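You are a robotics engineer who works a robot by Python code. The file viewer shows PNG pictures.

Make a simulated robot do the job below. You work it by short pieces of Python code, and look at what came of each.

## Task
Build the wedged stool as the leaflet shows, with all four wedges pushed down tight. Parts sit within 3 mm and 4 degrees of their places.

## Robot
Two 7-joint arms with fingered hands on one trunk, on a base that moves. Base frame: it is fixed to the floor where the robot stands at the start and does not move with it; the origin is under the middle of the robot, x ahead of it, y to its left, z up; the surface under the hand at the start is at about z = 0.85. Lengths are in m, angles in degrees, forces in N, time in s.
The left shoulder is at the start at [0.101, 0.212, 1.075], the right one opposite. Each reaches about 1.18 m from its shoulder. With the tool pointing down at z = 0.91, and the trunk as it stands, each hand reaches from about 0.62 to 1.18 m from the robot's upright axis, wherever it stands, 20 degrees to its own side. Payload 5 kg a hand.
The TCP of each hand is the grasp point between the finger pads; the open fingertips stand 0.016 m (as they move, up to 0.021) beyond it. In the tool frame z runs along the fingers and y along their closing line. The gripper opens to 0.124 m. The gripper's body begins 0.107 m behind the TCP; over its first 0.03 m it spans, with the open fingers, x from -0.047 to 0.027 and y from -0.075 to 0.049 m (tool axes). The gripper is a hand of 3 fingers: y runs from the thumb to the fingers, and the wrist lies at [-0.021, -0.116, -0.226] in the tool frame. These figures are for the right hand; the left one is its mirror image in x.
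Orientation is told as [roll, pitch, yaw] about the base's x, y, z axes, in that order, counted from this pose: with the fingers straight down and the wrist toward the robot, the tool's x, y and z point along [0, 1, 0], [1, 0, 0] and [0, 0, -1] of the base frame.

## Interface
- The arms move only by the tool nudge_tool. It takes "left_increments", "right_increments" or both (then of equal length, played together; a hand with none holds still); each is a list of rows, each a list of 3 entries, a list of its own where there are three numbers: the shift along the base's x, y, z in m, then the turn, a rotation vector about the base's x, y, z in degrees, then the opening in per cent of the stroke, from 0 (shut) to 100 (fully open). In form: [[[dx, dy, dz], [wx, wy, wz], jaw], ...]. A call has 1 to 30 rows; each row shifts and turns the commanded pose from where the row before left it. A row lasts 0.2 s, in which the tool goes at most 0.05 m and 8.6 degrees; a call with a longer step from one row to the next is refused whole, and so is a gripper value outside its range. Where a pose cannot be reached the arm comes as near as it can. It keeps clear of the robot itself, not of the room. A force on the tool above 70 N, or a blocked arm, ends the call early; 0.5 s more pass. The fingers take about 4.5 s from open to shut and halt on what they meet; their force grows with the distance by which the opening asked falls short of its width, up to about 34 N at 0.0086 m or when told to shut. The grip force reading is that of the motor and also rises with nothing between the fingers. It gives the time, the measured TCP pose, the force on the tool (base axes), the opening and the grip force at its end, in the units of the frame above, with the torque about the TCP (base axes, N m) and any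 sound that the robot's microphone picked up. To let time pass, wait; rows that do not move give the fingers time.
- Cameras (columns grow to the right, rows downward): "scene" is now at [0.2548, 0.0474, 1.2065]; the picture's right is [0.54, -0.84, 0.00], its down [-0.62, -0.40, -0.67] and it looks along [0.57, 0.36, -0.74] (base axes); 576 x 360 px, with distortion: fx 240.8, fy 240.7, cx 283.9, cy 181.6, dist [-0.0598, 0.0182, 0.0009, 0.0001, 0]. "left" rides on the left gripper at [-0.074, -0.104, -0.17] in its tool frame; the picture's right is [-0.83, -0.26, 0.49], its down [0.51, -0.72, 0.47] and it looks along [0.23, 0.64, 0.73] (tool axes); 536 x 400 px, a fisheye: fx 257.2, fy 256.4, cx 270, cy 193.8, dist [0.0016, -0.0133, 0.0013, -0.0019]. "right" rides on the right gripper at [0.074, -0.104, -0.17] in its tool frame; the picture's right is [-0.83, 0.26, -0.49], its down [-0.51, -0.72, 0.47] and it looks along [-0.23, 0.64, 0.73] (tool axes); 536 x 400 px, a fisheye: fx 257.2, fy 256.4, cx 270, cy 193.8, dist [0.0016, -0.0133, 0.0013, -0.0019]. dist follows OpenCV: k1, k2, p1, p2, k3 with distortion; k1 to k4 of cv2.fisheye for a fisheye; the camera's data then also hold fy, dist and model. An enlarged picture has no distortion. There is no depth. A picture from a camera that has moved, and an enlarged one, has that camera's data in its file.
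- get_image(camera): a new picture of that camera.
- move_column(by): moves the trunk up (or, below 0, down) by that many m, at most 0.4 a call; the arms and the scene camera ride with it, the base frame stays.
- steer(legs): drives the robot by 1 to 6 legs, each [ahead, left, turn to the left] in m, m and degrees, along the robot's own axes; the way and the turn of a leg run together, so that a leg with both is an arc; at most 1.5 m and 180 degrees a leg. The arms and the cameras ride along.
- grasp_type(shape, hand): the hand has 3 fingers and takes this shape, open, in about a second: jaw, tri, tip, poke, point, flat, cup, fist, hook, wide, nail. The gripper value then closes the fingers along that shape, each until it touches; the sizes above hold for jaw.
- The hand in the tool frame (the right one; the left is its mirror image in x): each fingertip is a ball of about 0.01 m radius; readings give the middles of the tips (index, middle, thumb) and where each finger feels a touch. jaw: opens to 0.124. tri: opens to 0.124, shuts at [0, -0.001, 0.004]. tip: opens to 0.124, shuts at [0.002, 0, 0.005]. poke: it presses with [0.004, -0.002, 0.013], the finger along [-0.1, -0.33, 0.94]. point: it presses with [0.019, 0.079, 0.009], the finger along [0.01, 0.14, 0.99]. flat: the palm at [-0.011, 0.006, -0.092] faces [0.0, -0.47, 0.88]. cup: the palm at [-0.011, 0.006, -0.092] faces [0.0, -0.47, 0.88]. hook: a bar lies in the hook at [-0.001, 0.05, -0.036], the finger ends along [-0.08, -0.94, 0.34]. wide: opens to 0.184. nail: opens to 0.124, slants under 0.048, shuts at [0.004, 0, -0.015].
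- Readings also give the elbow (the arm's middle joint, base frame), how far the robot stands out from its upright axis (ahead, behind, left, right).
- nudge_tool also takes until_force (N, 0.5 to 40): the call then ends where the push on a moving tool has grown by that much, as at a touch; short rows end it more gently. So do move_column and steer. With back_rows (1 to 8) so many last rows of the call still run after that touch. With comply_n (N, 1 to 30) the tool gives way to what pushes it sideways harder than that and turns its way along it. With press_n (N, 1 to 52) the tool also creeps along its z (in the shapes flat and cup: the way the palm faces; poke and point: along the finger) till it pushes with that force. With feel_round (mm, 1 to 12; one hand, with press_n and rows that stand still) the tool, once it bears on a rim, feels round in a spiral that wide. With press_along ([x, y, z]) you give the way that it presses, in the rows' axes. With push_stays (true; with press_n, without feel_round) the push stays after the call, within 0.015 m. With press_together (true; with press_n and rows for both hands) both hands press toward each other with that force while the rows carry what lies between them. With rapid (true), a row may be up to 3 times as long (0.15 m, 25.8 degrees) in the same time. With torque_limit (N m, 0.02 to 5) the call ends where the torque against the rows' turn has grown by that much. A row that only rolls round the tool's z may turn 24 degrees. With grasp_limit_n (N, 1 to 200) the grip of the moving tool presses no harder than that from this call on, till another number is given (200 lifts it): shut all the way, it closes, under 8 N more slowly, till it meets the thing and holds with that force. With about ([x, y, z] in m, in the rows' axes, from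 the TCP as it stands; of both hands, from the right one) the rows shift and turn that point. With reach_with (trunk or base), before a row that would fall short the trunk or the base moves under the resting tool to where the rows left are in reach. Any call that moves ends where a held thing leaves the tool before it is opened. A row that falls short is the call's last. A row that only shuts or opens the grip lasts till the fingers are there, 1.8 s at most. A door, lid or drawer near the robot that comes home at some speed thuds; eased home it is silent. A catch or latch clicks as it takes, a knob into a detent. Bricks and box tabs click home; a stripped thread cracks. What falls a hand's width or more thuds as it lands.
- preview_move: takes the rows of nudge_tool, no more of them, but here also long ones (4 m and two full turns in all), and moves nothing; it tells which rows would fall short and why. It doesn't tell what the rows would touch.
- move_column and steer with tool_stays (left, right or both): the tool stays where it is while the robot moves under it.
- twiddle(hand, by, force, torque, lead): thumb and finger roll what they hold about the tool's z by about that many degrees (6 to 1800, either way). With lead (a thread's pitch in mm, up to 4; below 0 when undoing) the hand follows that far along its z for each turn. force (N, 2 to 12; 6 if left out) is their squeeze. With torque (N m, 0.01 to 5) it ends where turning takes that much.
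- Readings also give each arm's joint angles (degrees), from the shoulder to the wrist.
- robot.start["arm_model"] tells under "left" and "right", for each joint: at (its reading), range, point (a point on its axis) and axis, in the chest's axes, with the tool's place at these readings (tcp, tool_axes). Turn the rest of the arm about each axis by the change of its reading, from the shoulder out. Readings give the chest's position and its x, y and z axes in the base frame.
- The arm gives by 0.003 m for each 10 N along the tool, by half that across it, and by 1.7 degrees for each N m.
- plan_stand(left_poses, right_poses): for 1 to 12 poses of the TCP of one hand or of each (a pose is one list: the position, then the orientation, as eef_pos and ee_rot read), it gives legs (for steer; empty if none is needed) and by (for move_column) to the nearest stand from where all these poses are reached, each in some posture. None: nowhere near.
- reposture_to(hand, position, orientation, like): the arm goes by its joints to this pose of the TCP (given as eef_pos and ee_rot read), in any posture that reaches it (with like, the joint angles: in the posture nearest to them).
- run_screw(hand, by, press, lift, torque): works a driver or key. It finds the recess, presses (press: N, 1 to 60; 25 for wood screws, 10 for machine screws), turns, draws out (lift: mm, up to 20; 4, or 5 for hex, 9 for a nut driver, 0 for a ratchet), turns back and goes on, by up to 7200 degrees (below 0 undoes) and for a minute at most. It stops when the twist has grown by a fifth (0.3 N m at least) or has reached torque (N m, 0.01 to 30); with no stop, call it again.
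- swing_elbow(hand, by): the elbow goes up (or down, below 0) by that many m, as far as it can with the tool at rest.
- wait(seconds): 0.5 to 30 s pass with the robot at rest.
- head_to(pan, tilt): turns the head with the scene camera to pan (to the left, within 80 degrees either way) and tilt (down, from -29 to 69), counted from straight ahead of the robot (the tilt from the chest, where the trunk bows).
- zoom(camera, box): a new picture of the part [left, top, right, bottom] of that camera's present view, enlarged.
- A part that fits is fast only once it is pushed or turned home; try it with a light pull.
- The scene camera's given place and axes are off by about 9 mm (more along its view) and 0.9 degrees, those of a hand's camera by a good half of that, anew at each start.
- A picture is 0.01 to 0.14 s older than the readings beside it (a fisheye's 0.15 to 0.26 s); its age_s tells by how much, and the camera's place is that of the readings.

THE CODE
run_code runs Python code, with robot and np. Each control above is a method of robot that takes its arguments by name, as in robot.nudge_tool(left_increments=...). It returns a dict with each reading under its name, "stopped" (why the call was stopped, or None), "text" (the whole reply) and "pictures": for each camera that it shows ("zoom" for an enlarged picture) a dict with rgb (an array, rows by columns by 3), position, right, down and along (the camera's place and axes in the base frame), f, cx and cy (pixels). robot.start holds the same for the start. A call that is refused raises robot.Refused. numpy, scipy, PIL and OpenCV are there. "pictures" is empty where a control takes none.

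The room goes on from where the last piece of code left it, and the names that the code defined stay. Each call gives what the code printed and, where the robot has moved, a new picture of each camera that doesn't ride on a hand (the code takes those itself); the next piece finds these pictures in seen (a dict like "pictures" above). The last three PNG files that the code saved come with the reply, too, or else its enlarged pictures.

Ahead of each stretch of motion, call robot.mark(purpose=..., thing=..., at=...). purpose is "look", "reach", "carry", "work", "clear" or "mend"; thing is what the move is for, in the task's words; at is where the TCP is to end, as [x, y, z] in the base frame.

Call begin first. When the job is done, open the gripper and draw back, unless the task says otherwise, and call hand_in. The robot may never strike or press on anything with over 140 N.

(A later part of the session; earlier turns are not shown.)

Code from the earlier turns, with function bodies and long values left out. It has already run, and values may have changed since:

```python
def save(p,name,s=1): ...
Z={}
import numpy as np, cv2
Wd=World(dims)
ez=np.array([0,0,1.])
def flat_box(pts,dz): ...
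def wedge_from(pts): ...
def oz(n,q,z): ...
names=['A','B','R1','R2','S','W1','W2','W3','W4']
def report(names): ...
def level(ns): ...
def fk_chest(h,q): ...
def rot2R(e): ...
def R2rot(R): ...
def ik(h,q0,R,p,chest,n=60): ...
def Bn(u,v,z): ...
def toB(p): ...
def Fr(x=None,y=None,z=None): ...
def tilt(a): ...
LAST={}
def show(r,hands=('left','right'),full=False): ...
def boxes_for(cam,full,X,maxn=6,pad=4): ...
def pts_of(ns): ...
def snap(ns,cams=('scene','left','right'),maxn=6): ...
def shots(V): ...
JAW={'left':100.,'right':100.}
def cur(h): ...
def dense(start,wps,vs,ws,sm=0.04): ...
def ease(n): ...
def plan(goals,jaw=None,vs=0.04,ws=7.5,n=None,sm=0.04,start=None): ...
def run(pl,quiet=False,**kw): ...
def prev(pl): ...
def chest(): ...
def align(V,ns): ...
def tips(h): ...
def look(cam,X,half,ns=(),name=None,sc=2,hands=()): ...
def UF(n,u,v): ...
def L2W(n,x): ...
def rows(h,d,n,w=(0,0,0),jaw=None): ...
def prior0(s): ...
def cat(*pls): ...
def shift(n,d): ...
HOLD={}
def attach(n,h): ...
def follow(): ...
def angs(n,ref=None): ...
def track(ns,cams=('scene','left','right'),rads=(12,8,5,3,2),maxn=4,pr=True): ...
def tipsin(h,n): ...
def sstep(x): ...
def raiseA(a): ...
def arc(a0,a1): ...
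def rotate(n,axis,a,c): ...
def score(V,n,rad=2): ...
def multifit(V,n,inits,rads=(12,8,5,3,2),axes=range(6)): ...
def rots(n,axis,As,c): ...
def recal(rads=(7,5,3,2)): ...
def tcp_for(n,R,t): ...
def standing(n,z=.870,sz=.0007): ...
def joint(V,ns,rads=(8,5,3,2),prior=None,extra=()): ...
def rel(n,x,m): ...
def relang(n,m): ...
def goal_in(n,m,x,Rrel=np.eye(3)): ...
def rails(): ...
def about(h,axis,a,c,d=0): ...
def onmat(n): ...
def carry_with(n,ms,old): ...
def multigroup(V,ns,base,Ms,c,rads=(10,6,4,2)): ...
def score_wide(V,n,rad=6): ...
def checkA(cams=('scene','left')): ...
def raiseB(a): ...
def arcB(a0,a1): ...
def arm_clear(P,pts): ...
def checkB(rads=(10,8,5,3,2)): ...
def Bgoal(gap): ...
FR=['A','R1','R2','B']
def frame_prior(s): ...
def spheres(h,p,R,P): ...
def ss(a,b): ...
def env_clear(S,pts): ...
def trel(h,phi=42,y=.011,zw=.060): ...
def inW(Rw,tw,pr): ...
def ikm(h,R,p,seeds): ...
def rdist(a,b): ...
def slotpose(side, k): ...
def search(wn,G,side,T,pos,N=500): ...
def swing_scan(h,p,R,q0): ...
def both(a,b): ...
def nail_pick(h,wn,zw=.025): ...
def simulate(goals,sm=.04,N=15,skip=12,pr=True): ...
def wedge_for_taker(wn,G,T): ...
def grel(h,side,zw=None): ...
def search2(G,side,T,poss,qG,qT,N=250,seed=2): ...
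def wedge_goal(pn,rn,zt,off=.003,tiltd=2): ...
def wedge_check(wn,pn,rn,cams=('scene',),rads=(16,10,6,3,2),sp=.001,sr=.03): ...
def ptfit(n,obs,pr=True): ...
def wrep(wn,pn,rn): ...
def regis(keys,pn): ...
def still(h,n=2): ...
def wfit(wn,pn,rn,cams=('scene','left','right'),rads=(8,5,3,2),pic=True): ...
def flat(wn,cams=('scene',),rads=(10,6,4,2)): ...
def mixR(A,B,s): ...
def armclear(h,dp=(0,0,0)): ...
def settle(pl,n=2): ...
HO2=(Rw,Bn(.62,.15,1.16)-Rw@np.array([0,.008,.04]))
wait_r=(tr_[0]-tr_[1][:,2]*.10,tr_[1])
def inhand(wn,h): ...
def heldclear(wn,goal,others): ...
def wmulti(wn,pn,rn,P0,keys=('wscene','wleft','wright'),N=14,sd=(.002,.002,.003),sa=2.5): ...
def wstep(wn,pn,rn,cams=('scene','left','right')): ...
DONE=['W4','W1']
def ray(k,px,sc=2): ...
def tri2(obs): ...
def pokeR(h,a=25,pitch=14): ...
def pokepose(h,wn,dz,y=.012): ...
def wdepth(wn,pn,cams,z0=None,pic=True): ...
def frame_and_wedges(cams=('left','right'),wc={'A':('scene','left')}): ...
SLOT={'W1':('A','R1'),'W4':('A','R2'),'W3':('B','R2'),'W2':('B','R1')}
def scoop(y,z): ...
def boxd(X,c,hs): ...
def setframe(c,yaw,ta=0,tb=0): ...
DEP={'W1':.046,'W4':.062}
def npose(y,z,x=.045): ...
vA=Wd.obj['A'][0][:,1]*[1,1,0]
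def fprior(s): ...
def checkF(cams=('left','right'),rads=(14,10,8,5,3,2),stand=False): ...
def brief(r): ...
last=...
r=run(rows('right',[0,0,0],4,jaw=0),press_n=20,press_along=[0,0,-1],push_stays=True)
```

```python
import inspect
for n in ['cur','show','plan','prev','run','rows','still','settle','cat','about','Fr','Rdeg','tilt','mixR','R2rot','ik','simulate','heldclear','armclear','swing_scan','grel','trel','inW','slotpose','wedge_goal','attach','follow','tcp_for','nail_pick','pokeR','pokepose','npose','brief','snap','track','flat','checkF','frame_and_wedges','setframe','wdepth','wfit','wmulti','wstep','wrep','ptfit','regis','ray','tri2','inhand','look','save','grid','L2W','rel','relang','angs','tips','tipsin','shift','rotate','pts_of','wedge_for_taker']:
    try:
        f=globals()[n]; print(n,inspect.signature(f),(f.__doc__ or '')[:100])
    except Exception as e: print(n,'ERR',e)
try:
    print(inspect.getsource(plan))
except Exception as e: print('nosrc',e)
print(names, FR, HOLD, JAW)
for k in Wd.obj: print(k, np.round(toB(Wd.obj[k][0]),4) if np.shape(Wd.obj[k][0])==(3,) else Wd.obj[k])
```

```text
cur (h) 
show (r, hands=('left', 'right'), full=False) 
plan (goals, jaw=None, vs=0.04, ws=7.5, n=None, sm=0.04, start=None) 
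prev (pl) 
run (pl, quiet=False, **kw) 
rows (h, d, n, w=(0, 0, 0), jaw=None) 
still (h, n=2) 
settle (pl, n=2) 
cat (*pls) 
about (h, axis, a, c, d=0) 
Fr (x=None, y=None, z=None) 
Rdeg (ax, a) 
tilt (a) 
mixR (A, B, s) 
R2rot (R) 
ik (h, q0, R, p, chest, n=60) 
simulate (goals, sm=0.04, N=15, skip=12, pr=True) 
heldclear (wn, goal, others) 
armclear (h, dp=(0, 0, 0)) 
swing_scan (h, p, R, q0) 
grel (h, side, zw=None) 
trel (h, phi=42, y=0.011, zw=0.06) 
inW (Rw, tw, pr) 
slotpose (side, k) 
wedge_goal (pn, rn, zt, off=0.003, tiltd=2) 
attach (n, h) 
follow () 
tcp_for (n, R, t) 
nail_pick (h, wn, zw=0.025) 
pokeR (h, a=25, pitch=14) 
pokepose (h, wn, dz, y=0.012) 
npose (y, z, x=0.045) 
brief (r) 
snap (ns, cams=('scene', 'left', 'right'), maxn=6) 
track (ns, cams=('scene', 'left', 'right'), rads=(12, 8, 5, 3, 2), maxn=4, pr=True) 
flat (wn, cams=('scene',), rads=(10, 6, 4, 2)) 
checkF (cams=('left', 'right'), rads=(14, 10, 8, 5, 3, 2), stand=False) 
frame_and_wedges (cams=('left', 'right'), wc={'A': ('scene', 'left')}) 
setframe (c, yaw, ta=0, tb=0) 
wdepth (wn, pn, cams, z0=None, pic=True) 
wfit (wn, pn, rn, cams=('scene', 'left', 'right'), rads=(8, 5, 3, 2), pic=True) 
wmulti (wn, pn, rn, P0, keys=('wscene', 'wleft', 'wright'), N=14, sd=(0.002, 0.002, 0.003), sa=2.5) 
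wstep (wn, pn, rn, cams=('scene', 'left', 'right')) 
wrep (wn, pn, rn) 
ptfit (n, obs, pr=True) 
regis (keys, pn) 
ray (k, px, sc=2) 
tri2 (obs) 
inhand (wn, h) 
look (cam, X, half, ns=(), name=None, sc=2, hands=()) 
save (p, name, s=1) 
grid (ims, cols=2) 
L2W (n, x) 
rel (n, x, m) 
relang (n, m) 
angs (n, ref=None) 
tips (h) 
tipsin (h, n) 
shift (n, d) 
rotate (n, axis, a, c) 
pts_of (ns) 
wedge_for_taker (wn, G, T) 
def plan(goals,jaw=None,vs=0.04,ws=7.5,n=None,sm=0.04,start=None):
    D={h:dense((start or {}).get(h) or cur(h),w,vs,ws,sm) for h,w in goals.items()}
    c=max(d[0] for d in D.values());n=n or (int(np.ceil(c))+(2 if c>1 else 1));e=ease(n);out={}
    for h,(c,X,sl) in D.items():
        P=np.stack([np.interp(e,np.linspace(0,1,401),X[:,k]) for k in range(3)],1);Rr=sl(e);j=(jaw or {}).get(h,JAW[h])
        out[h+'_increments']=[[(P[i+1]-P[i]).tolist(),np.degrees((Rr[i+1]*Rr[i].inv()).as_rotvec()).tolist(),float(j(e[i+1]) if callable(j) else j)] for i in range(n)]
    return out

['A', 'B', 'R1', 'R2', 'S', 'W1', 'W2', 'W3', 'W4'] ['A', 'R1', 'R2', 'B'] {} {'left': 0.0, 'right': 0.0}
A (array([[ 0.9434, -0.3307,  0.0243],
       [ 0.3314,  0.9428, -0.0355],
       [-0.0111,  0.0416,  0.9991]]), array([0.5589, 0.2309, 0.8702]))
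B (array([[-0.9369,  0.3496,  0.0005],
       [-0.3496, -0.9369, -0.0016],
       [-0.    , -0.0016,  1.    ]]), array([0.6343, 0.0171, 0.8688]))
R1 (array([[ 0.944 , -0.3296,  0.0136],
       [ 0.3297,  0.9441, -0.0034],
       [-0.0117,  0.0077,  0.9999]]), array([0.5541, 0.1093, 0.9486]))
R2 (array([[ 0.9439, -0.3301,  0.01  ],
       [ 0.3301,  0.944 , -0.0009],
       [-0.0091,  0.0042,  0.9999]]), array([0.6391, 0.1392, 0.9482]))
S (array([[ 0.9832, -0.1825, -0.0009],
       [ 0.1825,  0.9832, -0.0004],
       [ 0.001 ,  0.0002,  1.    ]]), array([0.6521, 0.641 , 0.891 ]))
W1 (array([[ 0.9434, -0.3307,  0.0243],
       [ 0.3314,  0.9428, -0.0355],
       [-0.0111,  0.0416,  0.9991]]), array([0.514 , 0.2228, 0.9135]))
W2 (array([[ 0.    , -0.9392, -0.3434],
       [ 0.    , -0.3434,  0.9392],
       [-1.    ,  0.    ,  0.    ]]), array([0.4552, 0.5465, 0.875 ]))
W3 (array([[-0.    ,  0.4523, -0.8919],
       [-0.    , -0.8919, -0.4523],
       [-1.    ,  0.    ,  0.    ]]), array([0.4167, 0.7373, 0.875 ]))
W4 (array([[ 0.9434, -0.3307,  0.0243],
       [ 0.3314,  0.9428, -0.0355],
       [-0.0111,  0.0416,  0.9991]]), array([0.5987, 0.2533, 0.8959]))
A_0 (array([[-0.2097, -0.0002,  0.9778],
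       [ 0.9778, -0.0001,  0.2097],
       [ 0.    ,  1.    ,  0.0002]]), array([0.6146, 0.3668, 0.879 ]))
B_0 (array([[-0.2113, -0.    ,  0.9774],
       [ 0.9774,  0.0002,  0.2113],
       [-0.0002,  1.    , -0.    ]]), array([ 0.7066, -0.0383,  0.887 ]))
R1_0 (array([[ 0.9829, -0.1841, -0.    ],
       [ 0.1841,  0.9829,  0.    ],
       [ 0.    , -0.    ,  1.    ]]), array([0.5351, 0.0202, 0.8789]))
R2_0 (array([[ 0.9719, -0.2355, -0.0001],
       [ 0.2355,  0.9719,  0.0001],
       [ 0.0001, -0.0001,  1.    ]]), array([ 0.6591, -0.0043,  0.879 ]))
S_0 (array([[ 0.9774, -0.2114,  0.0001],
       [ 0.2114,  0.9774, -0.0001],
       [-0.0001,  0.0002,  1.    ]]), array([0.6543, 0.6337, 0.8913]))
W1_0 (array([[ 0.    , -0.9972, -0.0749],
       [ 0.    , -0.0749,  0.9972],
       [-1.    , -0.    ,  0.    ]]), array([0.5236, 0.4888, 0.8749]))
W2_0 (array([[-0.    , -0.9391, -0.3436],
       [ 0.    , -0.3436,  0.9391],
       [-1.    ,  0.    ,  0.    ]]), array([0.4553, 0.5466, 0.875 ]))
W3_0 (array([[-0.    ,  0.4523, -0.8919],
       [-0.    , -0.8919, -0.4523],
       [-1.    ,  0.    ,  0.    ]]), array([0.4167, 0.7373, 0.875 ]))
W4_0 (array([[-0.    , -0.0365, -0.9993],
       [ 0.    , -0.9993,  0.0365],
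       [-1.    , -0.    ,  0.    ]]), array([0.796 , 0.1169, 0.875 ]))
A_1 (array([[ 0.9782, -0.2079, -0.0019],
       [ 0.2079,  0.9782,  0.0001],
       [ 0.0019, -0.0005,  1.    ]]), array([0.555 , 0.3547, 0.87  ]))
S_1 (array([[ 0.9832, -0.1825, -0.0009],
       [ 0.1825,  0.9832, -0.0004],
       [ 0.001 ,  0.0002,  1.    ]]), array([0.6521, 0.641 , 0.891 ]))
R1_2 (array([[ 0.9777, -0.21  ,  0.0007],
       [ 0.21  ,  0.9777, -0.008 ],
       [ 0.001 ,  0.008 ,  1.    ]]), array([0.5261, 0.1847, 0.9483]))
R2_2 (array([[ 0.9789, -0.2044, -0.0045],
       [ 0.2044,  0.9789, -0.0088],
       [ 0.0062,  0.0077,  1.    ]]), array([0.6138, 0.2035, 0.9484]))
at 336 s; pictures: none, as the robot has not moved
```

```python
p=robot.get_image(camera='scene')['pictures']['scene'];save(p,'s.png',2)
pl_=robot.get_image(camera='left')['pictures']['left'];pr_=robot.get_image(camera='right')['pictures']['right']
save(np.hstack([pl_['rgb'],pr_['rgb']]),'h.png',1.5)
print(LAST['text'])
print(HO2, wait_r, SLOT, DEP)
```

```text
time_s: 335.7
left_eef_pos: [0.6033, 0.2424, 1.0399]
left_ee_rot: [0.7, -0.1, -69.6]
left_contact_force: [-3.7, -4.5, 4.9]
left_mean force: [-4.5, -2.9, 6.98]
left_moment: [0.09, 0.02, 0.0]
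left_finger_gap: 0.0125
left_gripper_force: 34.0
left_shape: nail
left_fingertips: [[-0.0053, 0.0197, -0.0132], [0.0131, -0.003, -0.0706], [-0.0029, -0.0136, -0.0186]]
left_touch: [[-0.002, 0.013, -0.0095], -, [0.0002, -0.005, -0.0102]]
left_joint angles: [75.7, 39.1, -69.6, 108.9, 83.3, -63.9, -18.9]
left_elbow: [0.2878, 0.6847, 1.2031]
right_eef_pos: [0.6466, 0.1176, 0.9503]
right_ee_rot: [3.6, -0.8, 20.5]
right_contact_force: [-1.5, 7.2, 19.6]
right_mean force: [-2.17, 6.2, 29.18]
right_still pressing with: 20
right_moment: [0.22, -0.07, 0.04]
right_finger_gap: 0.0001
right_gripper_force: 30.0
right_shape: nail
right_fingertips: [[0.0065, 0.0052, -0.0163], [-0.0119, -0.0034, -0.0708], [0.0007, -0.0067, -0.0191]]
right_touch: [[0.0055, 0.002, -0.0106], -, -]
right_joint angles: [107.0, 50.4, -123.2, 121.5, 34.1, -51.4, 90.2]
right_elbow: [0.4842, -0.3438, 1.3714]
right joints allow a turn about the tool's z of: [70.0, -40.0]
trunk travel left (down, up): [-0.544, 0.019]
robot x, y, heading: [0.027, 0.1296, 12.4]
stands out: [0.668, 0.26, 0.575, 0.65]
chest position: [0.0218, 0.1273, 1.367]
chest axes: [[0.958, 0.2094, -0.196], [-0.2137, 0.9769, -0.0008], [0.1913, 0.0426, 0.9806]]
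head pan, tilt: [0.1, 40.0]
(array([[-0.6944,  0.5305, -0.4861],
       [-0.5047, -0.8406, -0.1965],
       [-0.5129,  0.1089,  0.8515]]), array([0.5888, 0.2937, 1.1251])) (array([0.5662, 0.2   , 1.2518]), array([[-0.7195,  0.6944,  0.0063],
       [ 0.4932,  0.5047,  0.7085],
       [ 0.4889,  0.5129, -0.7056]])) {'W1': ('A', 'R1'), 'W4': ('A', 'R2'), 'W3': ('B', 'R2'), 'W2': ('B', 'R1')} {'W1': 0.046, 'W4': 0.062}
at 336 s; pictures: s.png, h.png
```

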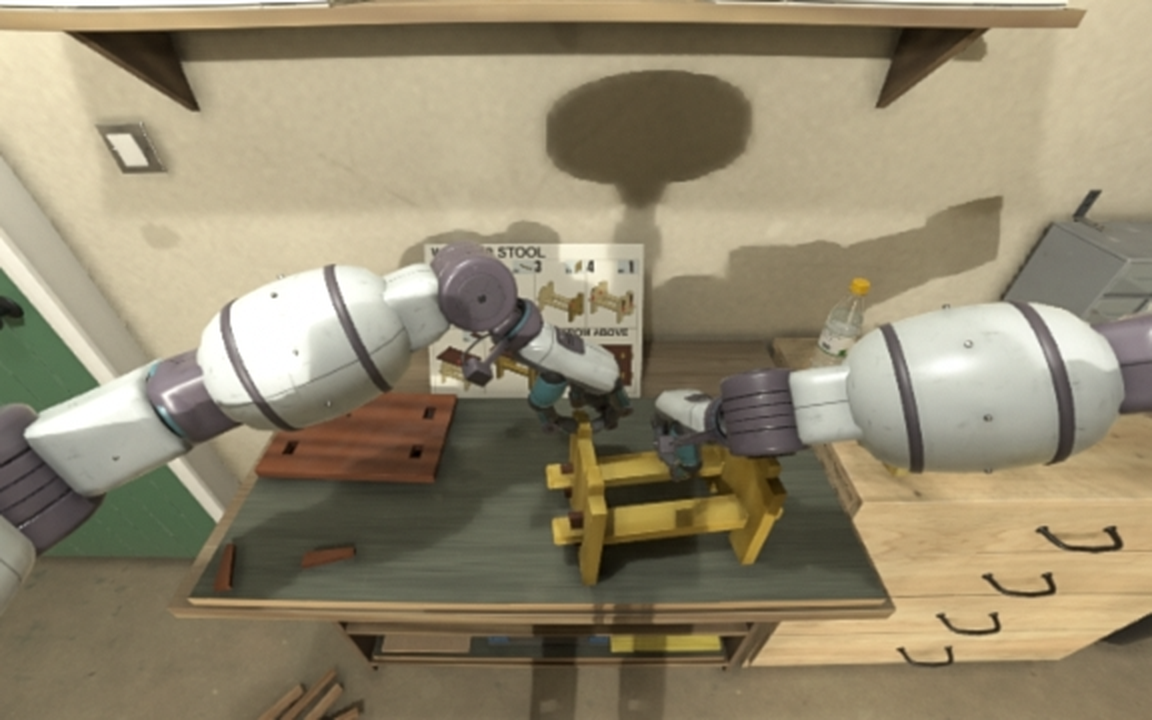

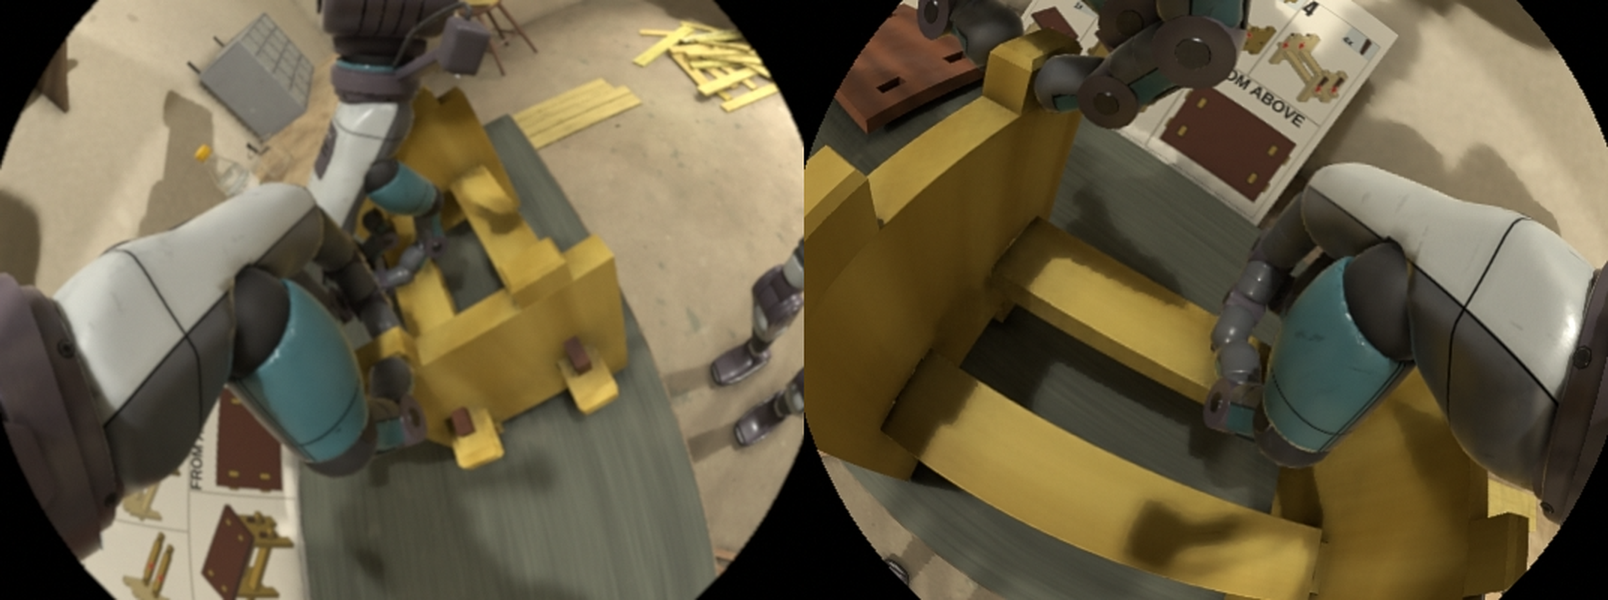

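```python
a=look('left',L2W('W4',[0,.01,.06]),34,name='a');b=look('left',L2W('W1',[0,.01,.05]),34,name='b')
save(np.hstack([a,b]),'g.png')
z=robot.zoom(camera='left',box=[105,290,215,400])['pictures']['zoom'];save(z,'z1.png',2)
z=robot.zoom(camera='right',box=[285,0,385,100])['pictures']['zoom'];save(z,'z2.png',2)
import os;print(sorted(os.listdir('.')))
```

```text
['.link', '.mark', '.new', '.shown', 'a.png', 'a1.png', 'a2.png', 'a3.png', 'a4.png', 'a5.png', 'b.png', 'b1.png', 'b2.png', 'c.png', 'c1.png', 'c2.png', 'c3.png', 'd.png', 'd1.png', 'd2.png', 'd3.png', 'dleft.png', 'dright.png', 'dscene.png', 'e1.png', 'e2.png', 'e3.png', 'f1.png', 'f2.png', 'g.png', 'g1.png', 'g2.png', 'h.png', 'h1.png', 'h2.png', 'h3.png', 'h4.png', 'h5.png', 'hands.png', 'l1.png', 'l2.png', 'l3.png', 'now.json', 'o.png', 'pics', 'printed.txt', 's.png', 'z1.png', 'z2.png']
at 336 s; pictures: b.png, z1.png, z2.png
```

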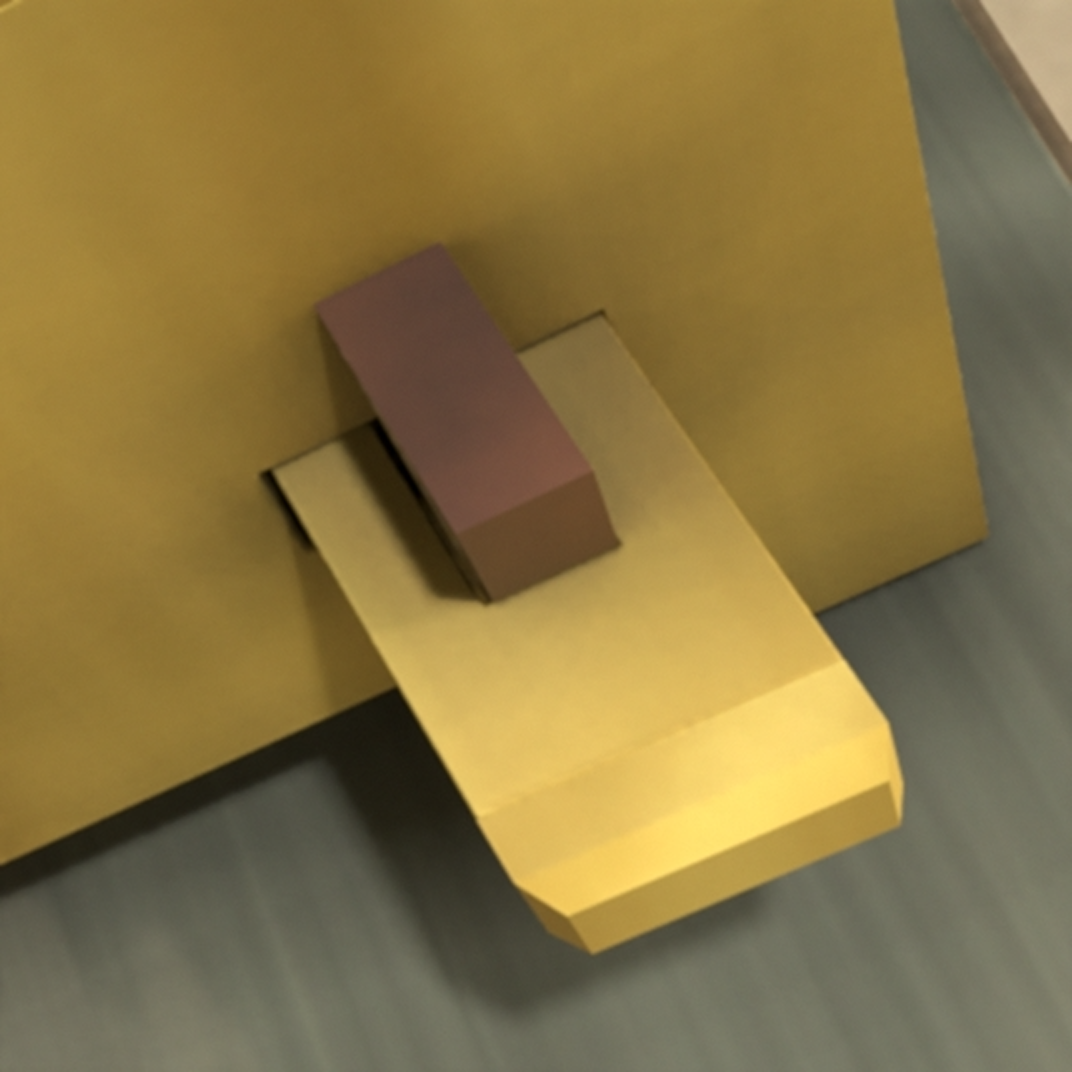

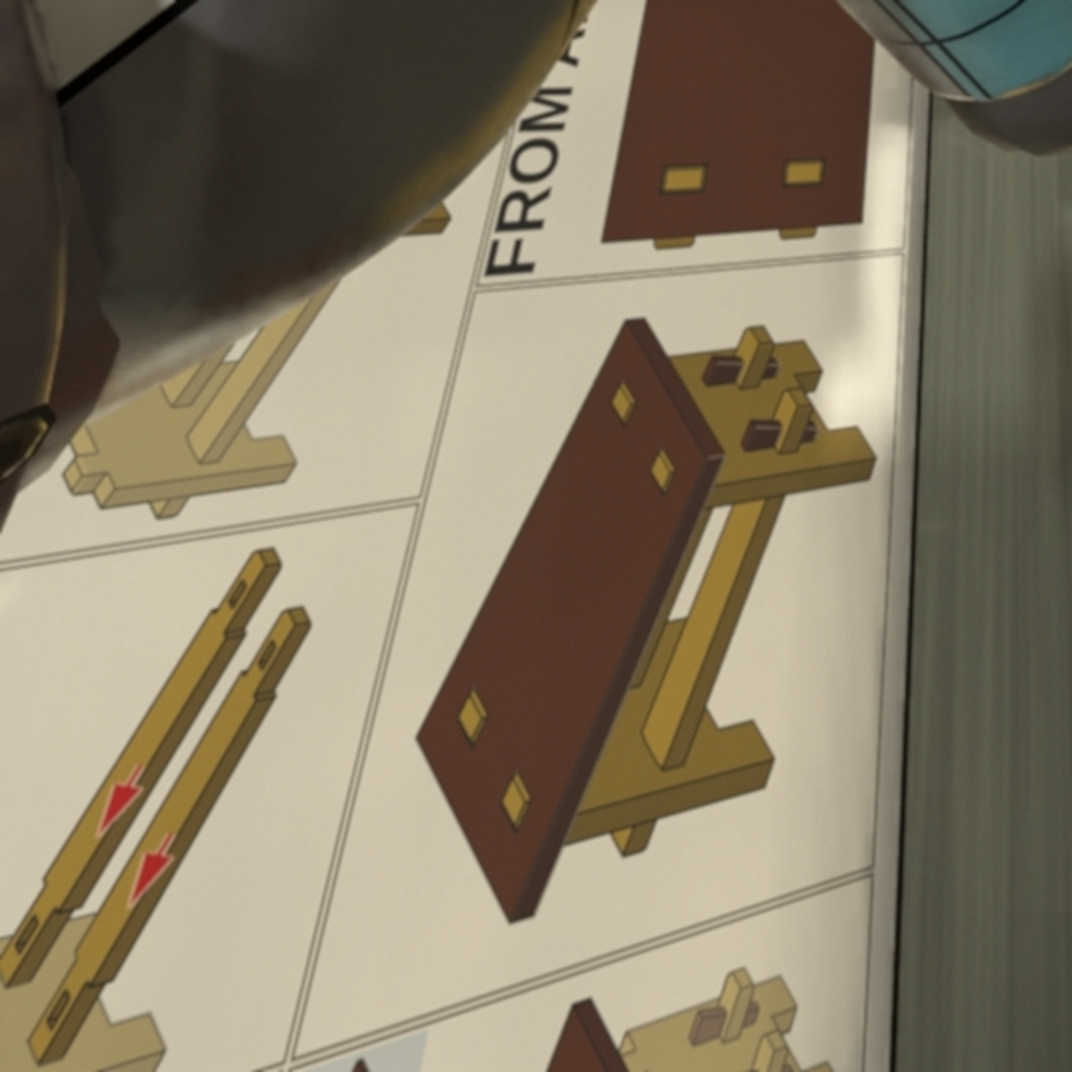

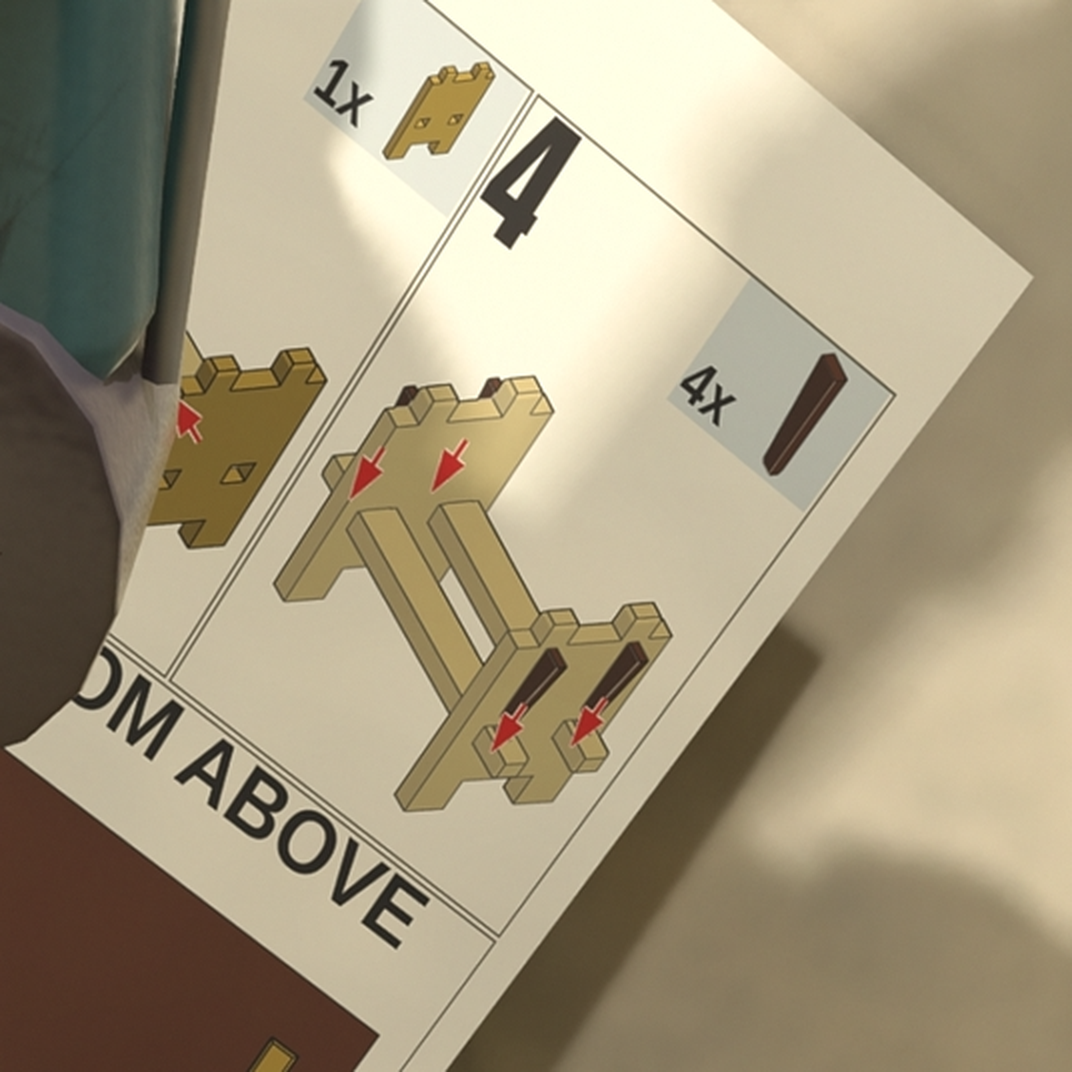

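```python
a=look('left',L2W('W4',[0,.01,.06]),34)
c=look('right',L2W('R2',[0,.1,0]),40);d=look('right',L2W('R1',[0,.1,0]),40)
e=look('scene',L2W('A',[0,.02,.06]),48)
save(a,'a1.png');save(np.hstack([c,d]),'a2.png');save(e,'a3.png')
```

```text
at 336 s; pictures: a1.png, a3.png
```

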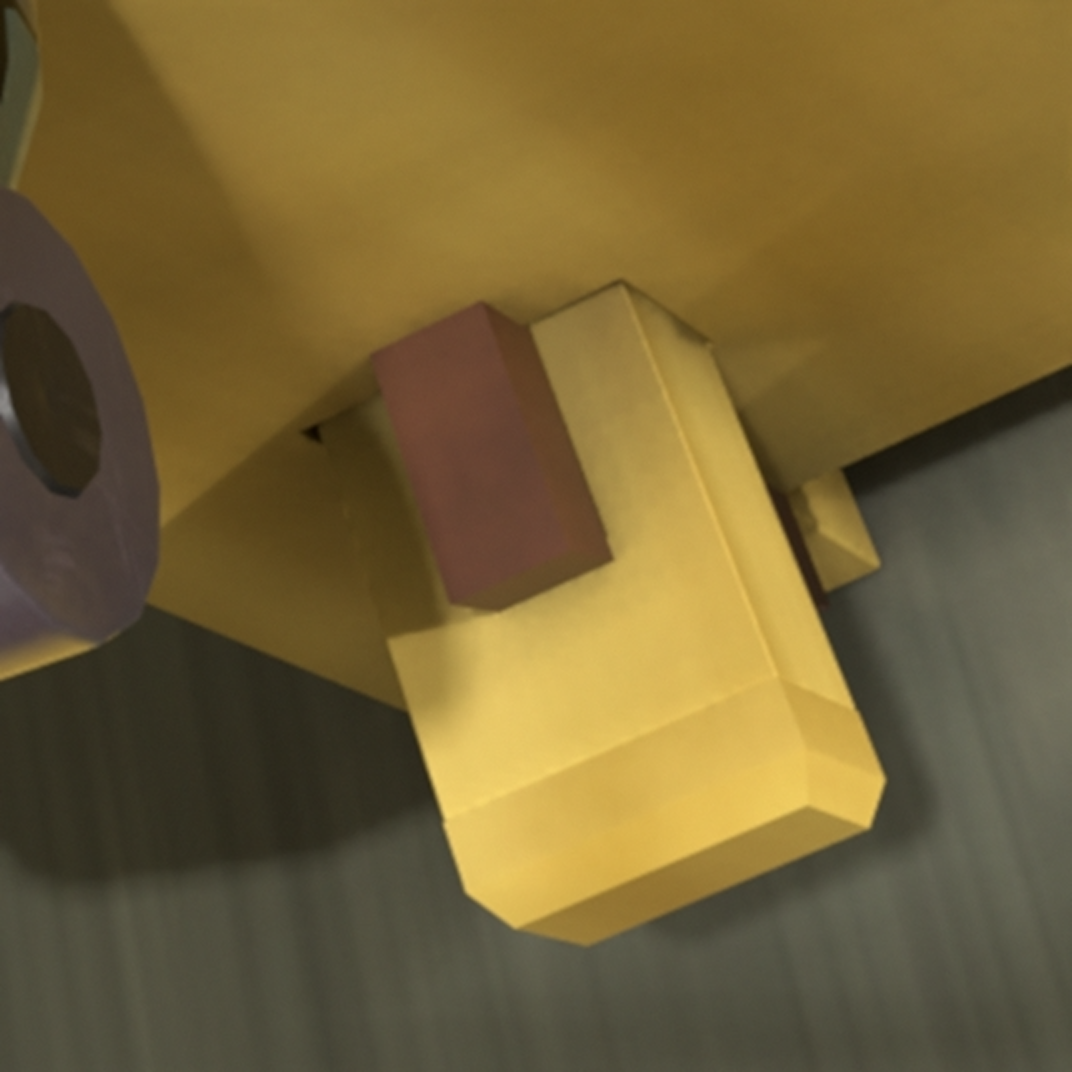

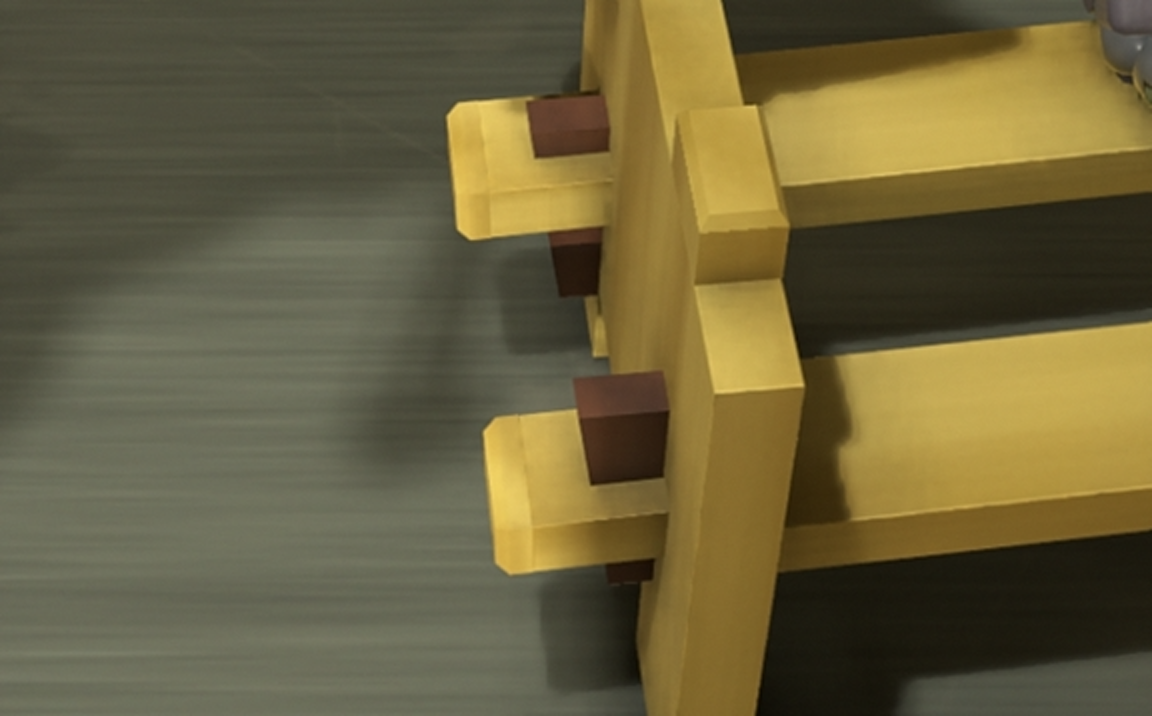

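```python
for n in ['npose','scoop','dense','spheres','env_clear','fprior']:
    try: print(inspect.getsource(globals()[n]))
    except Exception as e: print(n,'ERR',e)
frame_and_wedges()
gW1=inW(*Wd.obj['W1'],trel('left'));print(toB(gW1[0]),R2rot(gW1[1]),np.round(toB(gW1[1].T),2))
print(np.round(toB(cur('left')[1].T),2),np.round(toB(cur('right')[1].T),2))
print(ik('left',LAST['left_joint angles'],gW1[1],gW1[0],chest())[:2])
```

```text
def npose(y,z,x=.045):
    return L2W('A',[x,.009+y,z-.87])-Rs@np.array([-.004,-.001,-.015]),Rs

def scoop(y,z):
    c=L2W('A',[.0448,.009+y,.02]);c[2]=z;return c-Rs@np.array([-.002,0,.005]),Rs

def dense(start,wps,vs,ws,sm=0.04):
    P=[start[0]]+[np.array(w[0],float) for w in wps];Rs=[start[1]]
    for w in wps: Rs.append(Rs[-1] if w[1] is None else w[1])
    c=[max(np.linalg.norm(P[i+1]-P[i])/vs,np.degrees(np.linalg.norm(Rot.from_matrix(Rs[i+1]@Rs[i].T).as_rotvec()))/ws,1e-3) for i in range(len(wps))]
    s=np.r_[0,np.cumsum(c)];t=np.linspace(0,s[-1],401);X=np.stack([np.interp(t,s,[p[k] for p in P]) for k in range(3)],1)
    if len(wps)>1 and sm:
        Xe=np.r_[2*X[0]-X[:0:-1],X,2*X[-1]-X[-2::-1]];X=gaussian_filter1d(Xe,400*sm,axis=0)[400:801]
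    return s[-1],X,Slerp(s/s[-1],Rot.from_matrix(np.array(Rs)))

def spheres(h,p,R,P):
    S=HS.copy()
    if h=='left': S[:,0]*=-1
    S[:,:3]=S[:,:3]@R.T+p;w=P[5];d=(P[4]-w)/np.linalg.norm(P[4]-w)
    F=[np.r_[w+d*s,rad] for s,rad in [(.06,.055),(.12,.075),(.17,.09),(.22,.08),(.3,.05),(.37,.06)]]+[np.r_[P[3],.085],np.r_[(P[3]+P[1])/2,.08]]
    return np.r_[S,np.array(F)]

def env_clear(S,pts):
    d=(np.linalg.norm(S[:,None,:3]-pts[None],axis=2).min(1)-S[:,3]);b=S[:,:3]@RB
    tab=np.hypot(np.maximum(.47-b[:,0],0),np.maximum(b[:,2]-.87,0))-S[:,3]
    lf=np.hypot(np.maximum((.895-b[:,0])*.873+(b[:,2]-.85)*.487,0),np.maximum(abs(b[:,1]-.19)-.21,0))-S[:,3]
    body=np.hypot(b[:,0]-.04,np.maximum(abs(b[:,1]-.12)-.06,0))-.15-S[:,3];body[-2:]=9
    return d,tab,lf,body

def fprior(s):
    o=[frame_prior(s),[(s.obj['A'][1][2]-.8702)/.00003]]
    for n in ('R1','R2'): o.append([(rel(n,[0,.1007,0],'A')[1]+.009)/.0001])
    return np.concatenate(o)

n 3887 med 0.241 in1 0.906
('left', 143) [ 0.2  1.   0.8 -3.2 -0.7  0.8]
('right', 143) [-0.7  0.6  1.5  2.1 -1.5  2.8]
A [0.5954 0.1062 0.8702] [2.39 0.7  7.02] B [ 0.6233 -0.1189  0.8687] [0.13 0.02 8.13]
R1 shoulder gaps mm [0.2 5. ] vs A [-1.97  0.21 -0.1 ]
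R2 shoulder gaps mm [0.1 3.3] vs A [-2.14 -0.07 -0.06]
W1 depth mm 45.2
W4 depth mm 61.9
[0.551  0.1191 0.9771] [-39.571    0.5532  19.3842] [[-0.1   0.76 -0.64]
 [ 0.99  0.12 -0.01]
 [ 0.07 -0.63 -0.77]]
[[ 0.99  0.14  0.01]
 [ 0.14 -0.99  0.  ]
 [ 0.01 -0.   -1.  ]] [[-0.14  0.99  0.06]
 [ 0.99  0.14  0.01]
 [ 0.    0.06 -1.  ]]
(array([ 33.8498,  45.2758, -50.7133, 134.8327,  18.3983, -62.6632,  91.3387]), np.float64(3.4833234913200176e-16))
at 336 s; pictures: dscene.png, dleft.png
```

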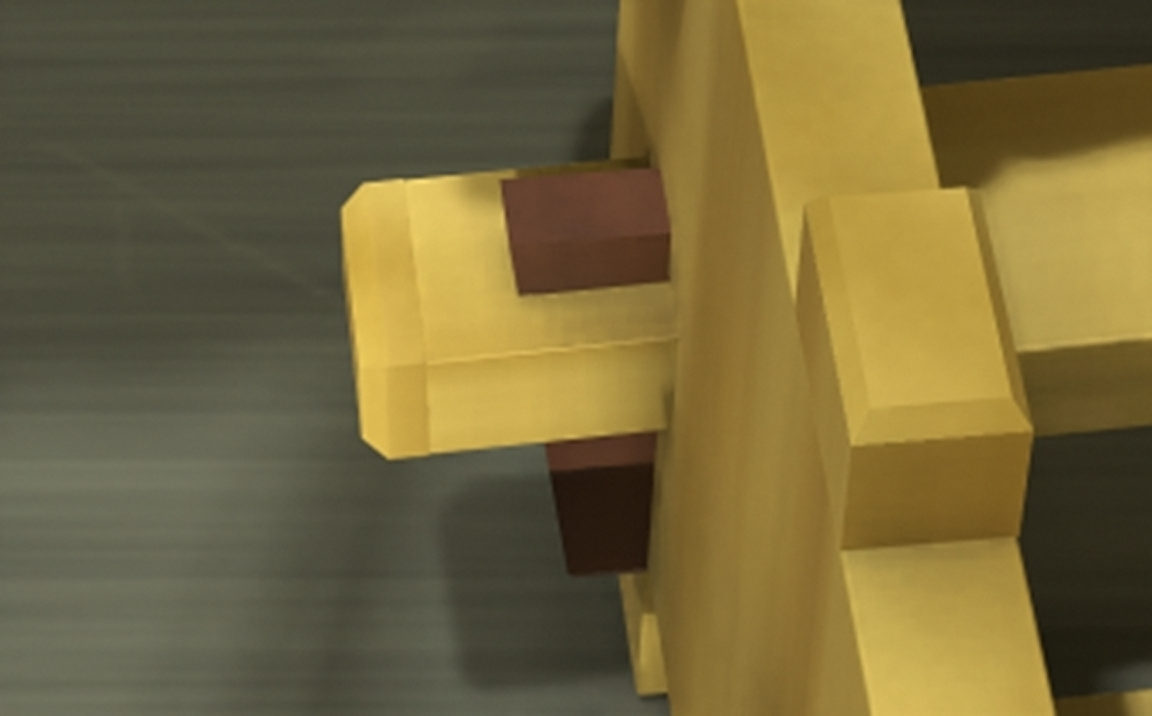

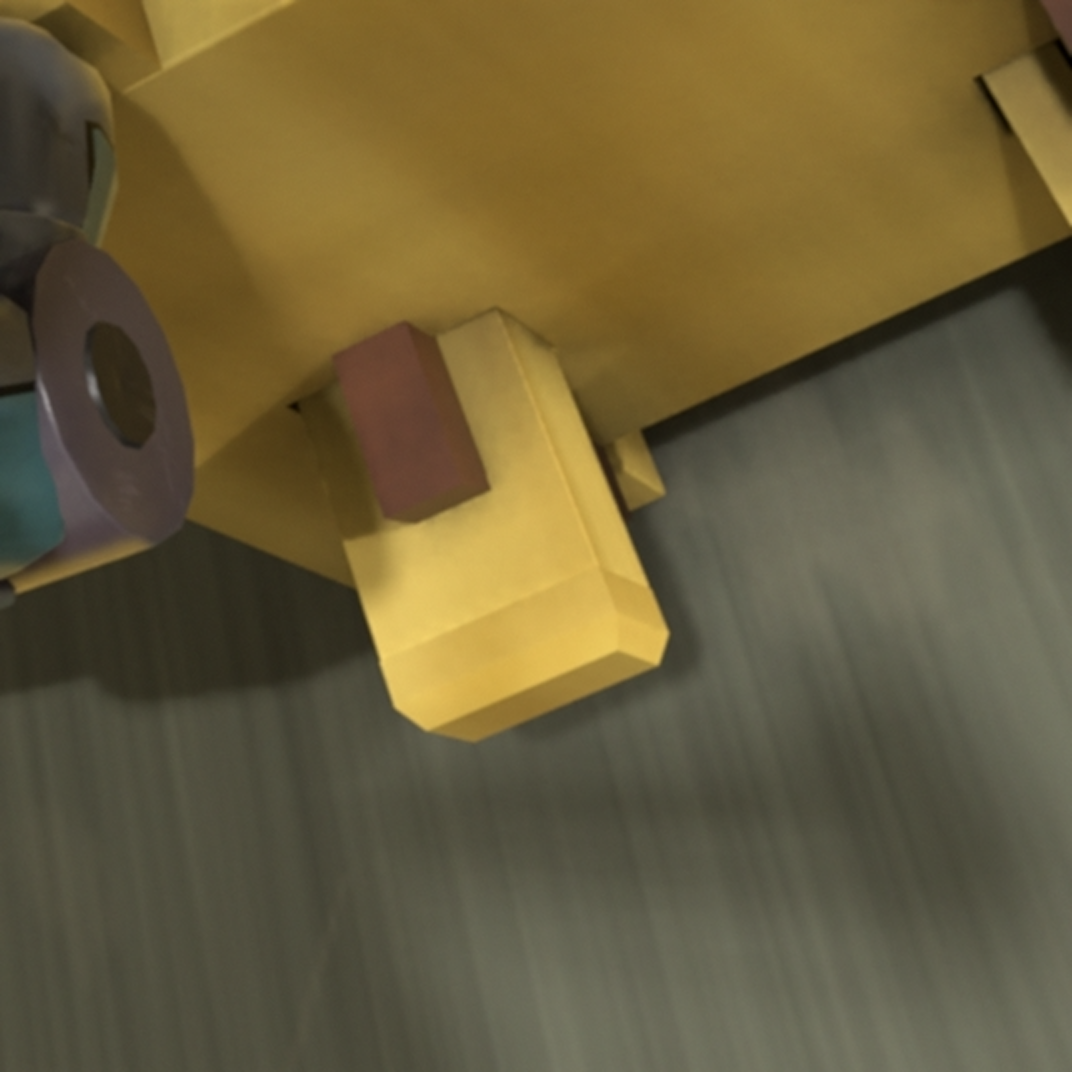

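```python
pL,RL=cur('left')
stage=(gW1[0]-gW1[1][:,2]*.17+ez*.01,gW1[1])
goalsL=[(pL+ez*.05,RL),((pL+stage[0])/2+ez*.055,mixR(RL,stage[1],.5)),stage]
simulate({'left':goalsL})
pl=cat(rows('left',[0,0,0],1,jaw=30),plan({'left':goalsL},jaw={'left':30}))
prev(pl)
print(toB(stage[0]))
```

```text
L err 0.003 fingers -0.005 arm 0.059 table 0.248 leaflet 0.301 | R err 0.000 fingers 0.008 arm 0.032 table 0.158 leaflet 0.226 | hands 0.064 {'left': [53, 69, -52, 144, 42, -56, 97], 'right': [107, 50, -123, 122, 34, -51, 90]}
18 rows: every row is in reach
left fingertips at the last pose, as now bent (base frame): [[0.494, 0.349, 1.127], [0.457, 0.391, 1.159], [0.461, 0.344, 1.13]]
[0.539  0.2267 1.1181]
at 336 s; pictures: scene
```

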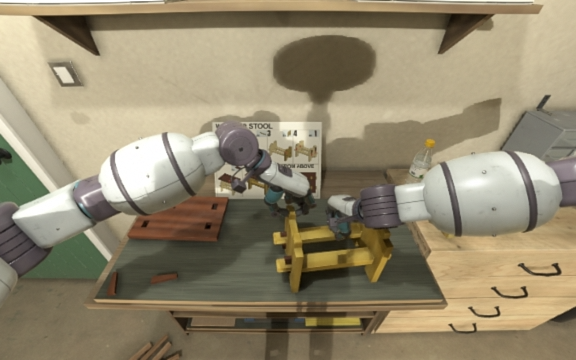

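```python
robot.mark(purpose='clear',thing='end panel',at=stage[0].tolist())
r=run(pl)
r=robot.grasp_type(shape='tip',hand='left');LAST.update(r);JAW['left']=100
frame_and_wedges()
pR,RR=cur('right');top=L2W('A',[-.045,0,.19]);print(toB(top))
gR=(top+ez*(-.008+.012)-RR@np.array([.004,0,0]),RR)
goalsR=[(pR+ez*.135,RR),(gR[0]+ez*.03,RR),(gR[0]+ez*.009,RR)]
gW1=inW(*Wd.obj['W1'],trel('left'));pre=(gW1[0]-gW1[1][:,2]*.05,gW1[1])
simulate({'left':[pre],'right':goalsR})
pl=plan({'left':[pre],'right':goalsR},jaw={'left':26});prev(pl)
```

```text
STOPPED: stopped in row 1 (right hand): the held thing left the tool; the commanded pose is now the measured one
left uvz [0.6415 0.1075 1.041 ] rot [0.8, 0.0, -69.6] F [-0.8 -0.  -0.5] M [ 0.02 -0.01  0.  ] gap 0.0137 gf 0.0 q [75.7, 39.0, -69.6, 108.9, 83.2, -64.1, -18.9] elb [0.43 0.61 1.2 ]
   | left_touch: [[-0.0036, 0.0122, -0.0122], -, [-0.0037, -0.0059, -0.0176]]
   | right_still pressing with: 20
   | right_touch: [[0.0092, 0.0034, -0.0105], -, -]
   | left joints allow a turn about the tool's z of: [170.0, -170.0]
   | stopped in row 1 (right hand): the held thing left the tool; the commanded pose is now the measured one
n 3868 med 0.268 in1 0.879
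('left', 146) [ 0.1  0.  -0.4 -1.  -0.1  4.2]
('right', 146) [-1.1 -0.8 -0.8 -0.1  1.3 -0.1]
A [0.596  0.1055 0.8702] [2.3  0.07 6.91] B [ 0.6228 -0.1189  0.8696] [ 0.18 -0.01  8.11]
R1 shoulder gaps mm [0.1 4.5] vs A [-2.21  0.04 -0.06]
R2 shoulder gaps mm [0.1 2.6] vs A [-2.18 -0.16 -0.09]
W1 depth mm 45.6
W4 depth mm 61.4
[0.552  0.0924 1.06  ]
L err 0.000 fingers -0.012 arm 0.054 table 0.192 leaflet 0.302 | R err 0.000 fingers 0.000 arm 0.030 table 0.156 leaflet 0.224 | hands 0.033 {'left': [37, 51, -50, 139, 23, -62, 93], 'right': [117, 41, -117, 138, 45, -70, 103]}
15 rows: every row is in reach
left fingertips at the last pose, as now bent (base frame): [[0.568, 0.286, 1.011], [0.482, 0.307, 1.049], [0.433, 0.24, 1.012]]
right fingertips at the last pose, as now bent (base frame): [[0.523, 0.208, 1.081], [0.523, 0.185, 1.134], [0.512, 0.197, 1.083]]
at 350 s; pictures: scene, dscene.png, dleft.png
```

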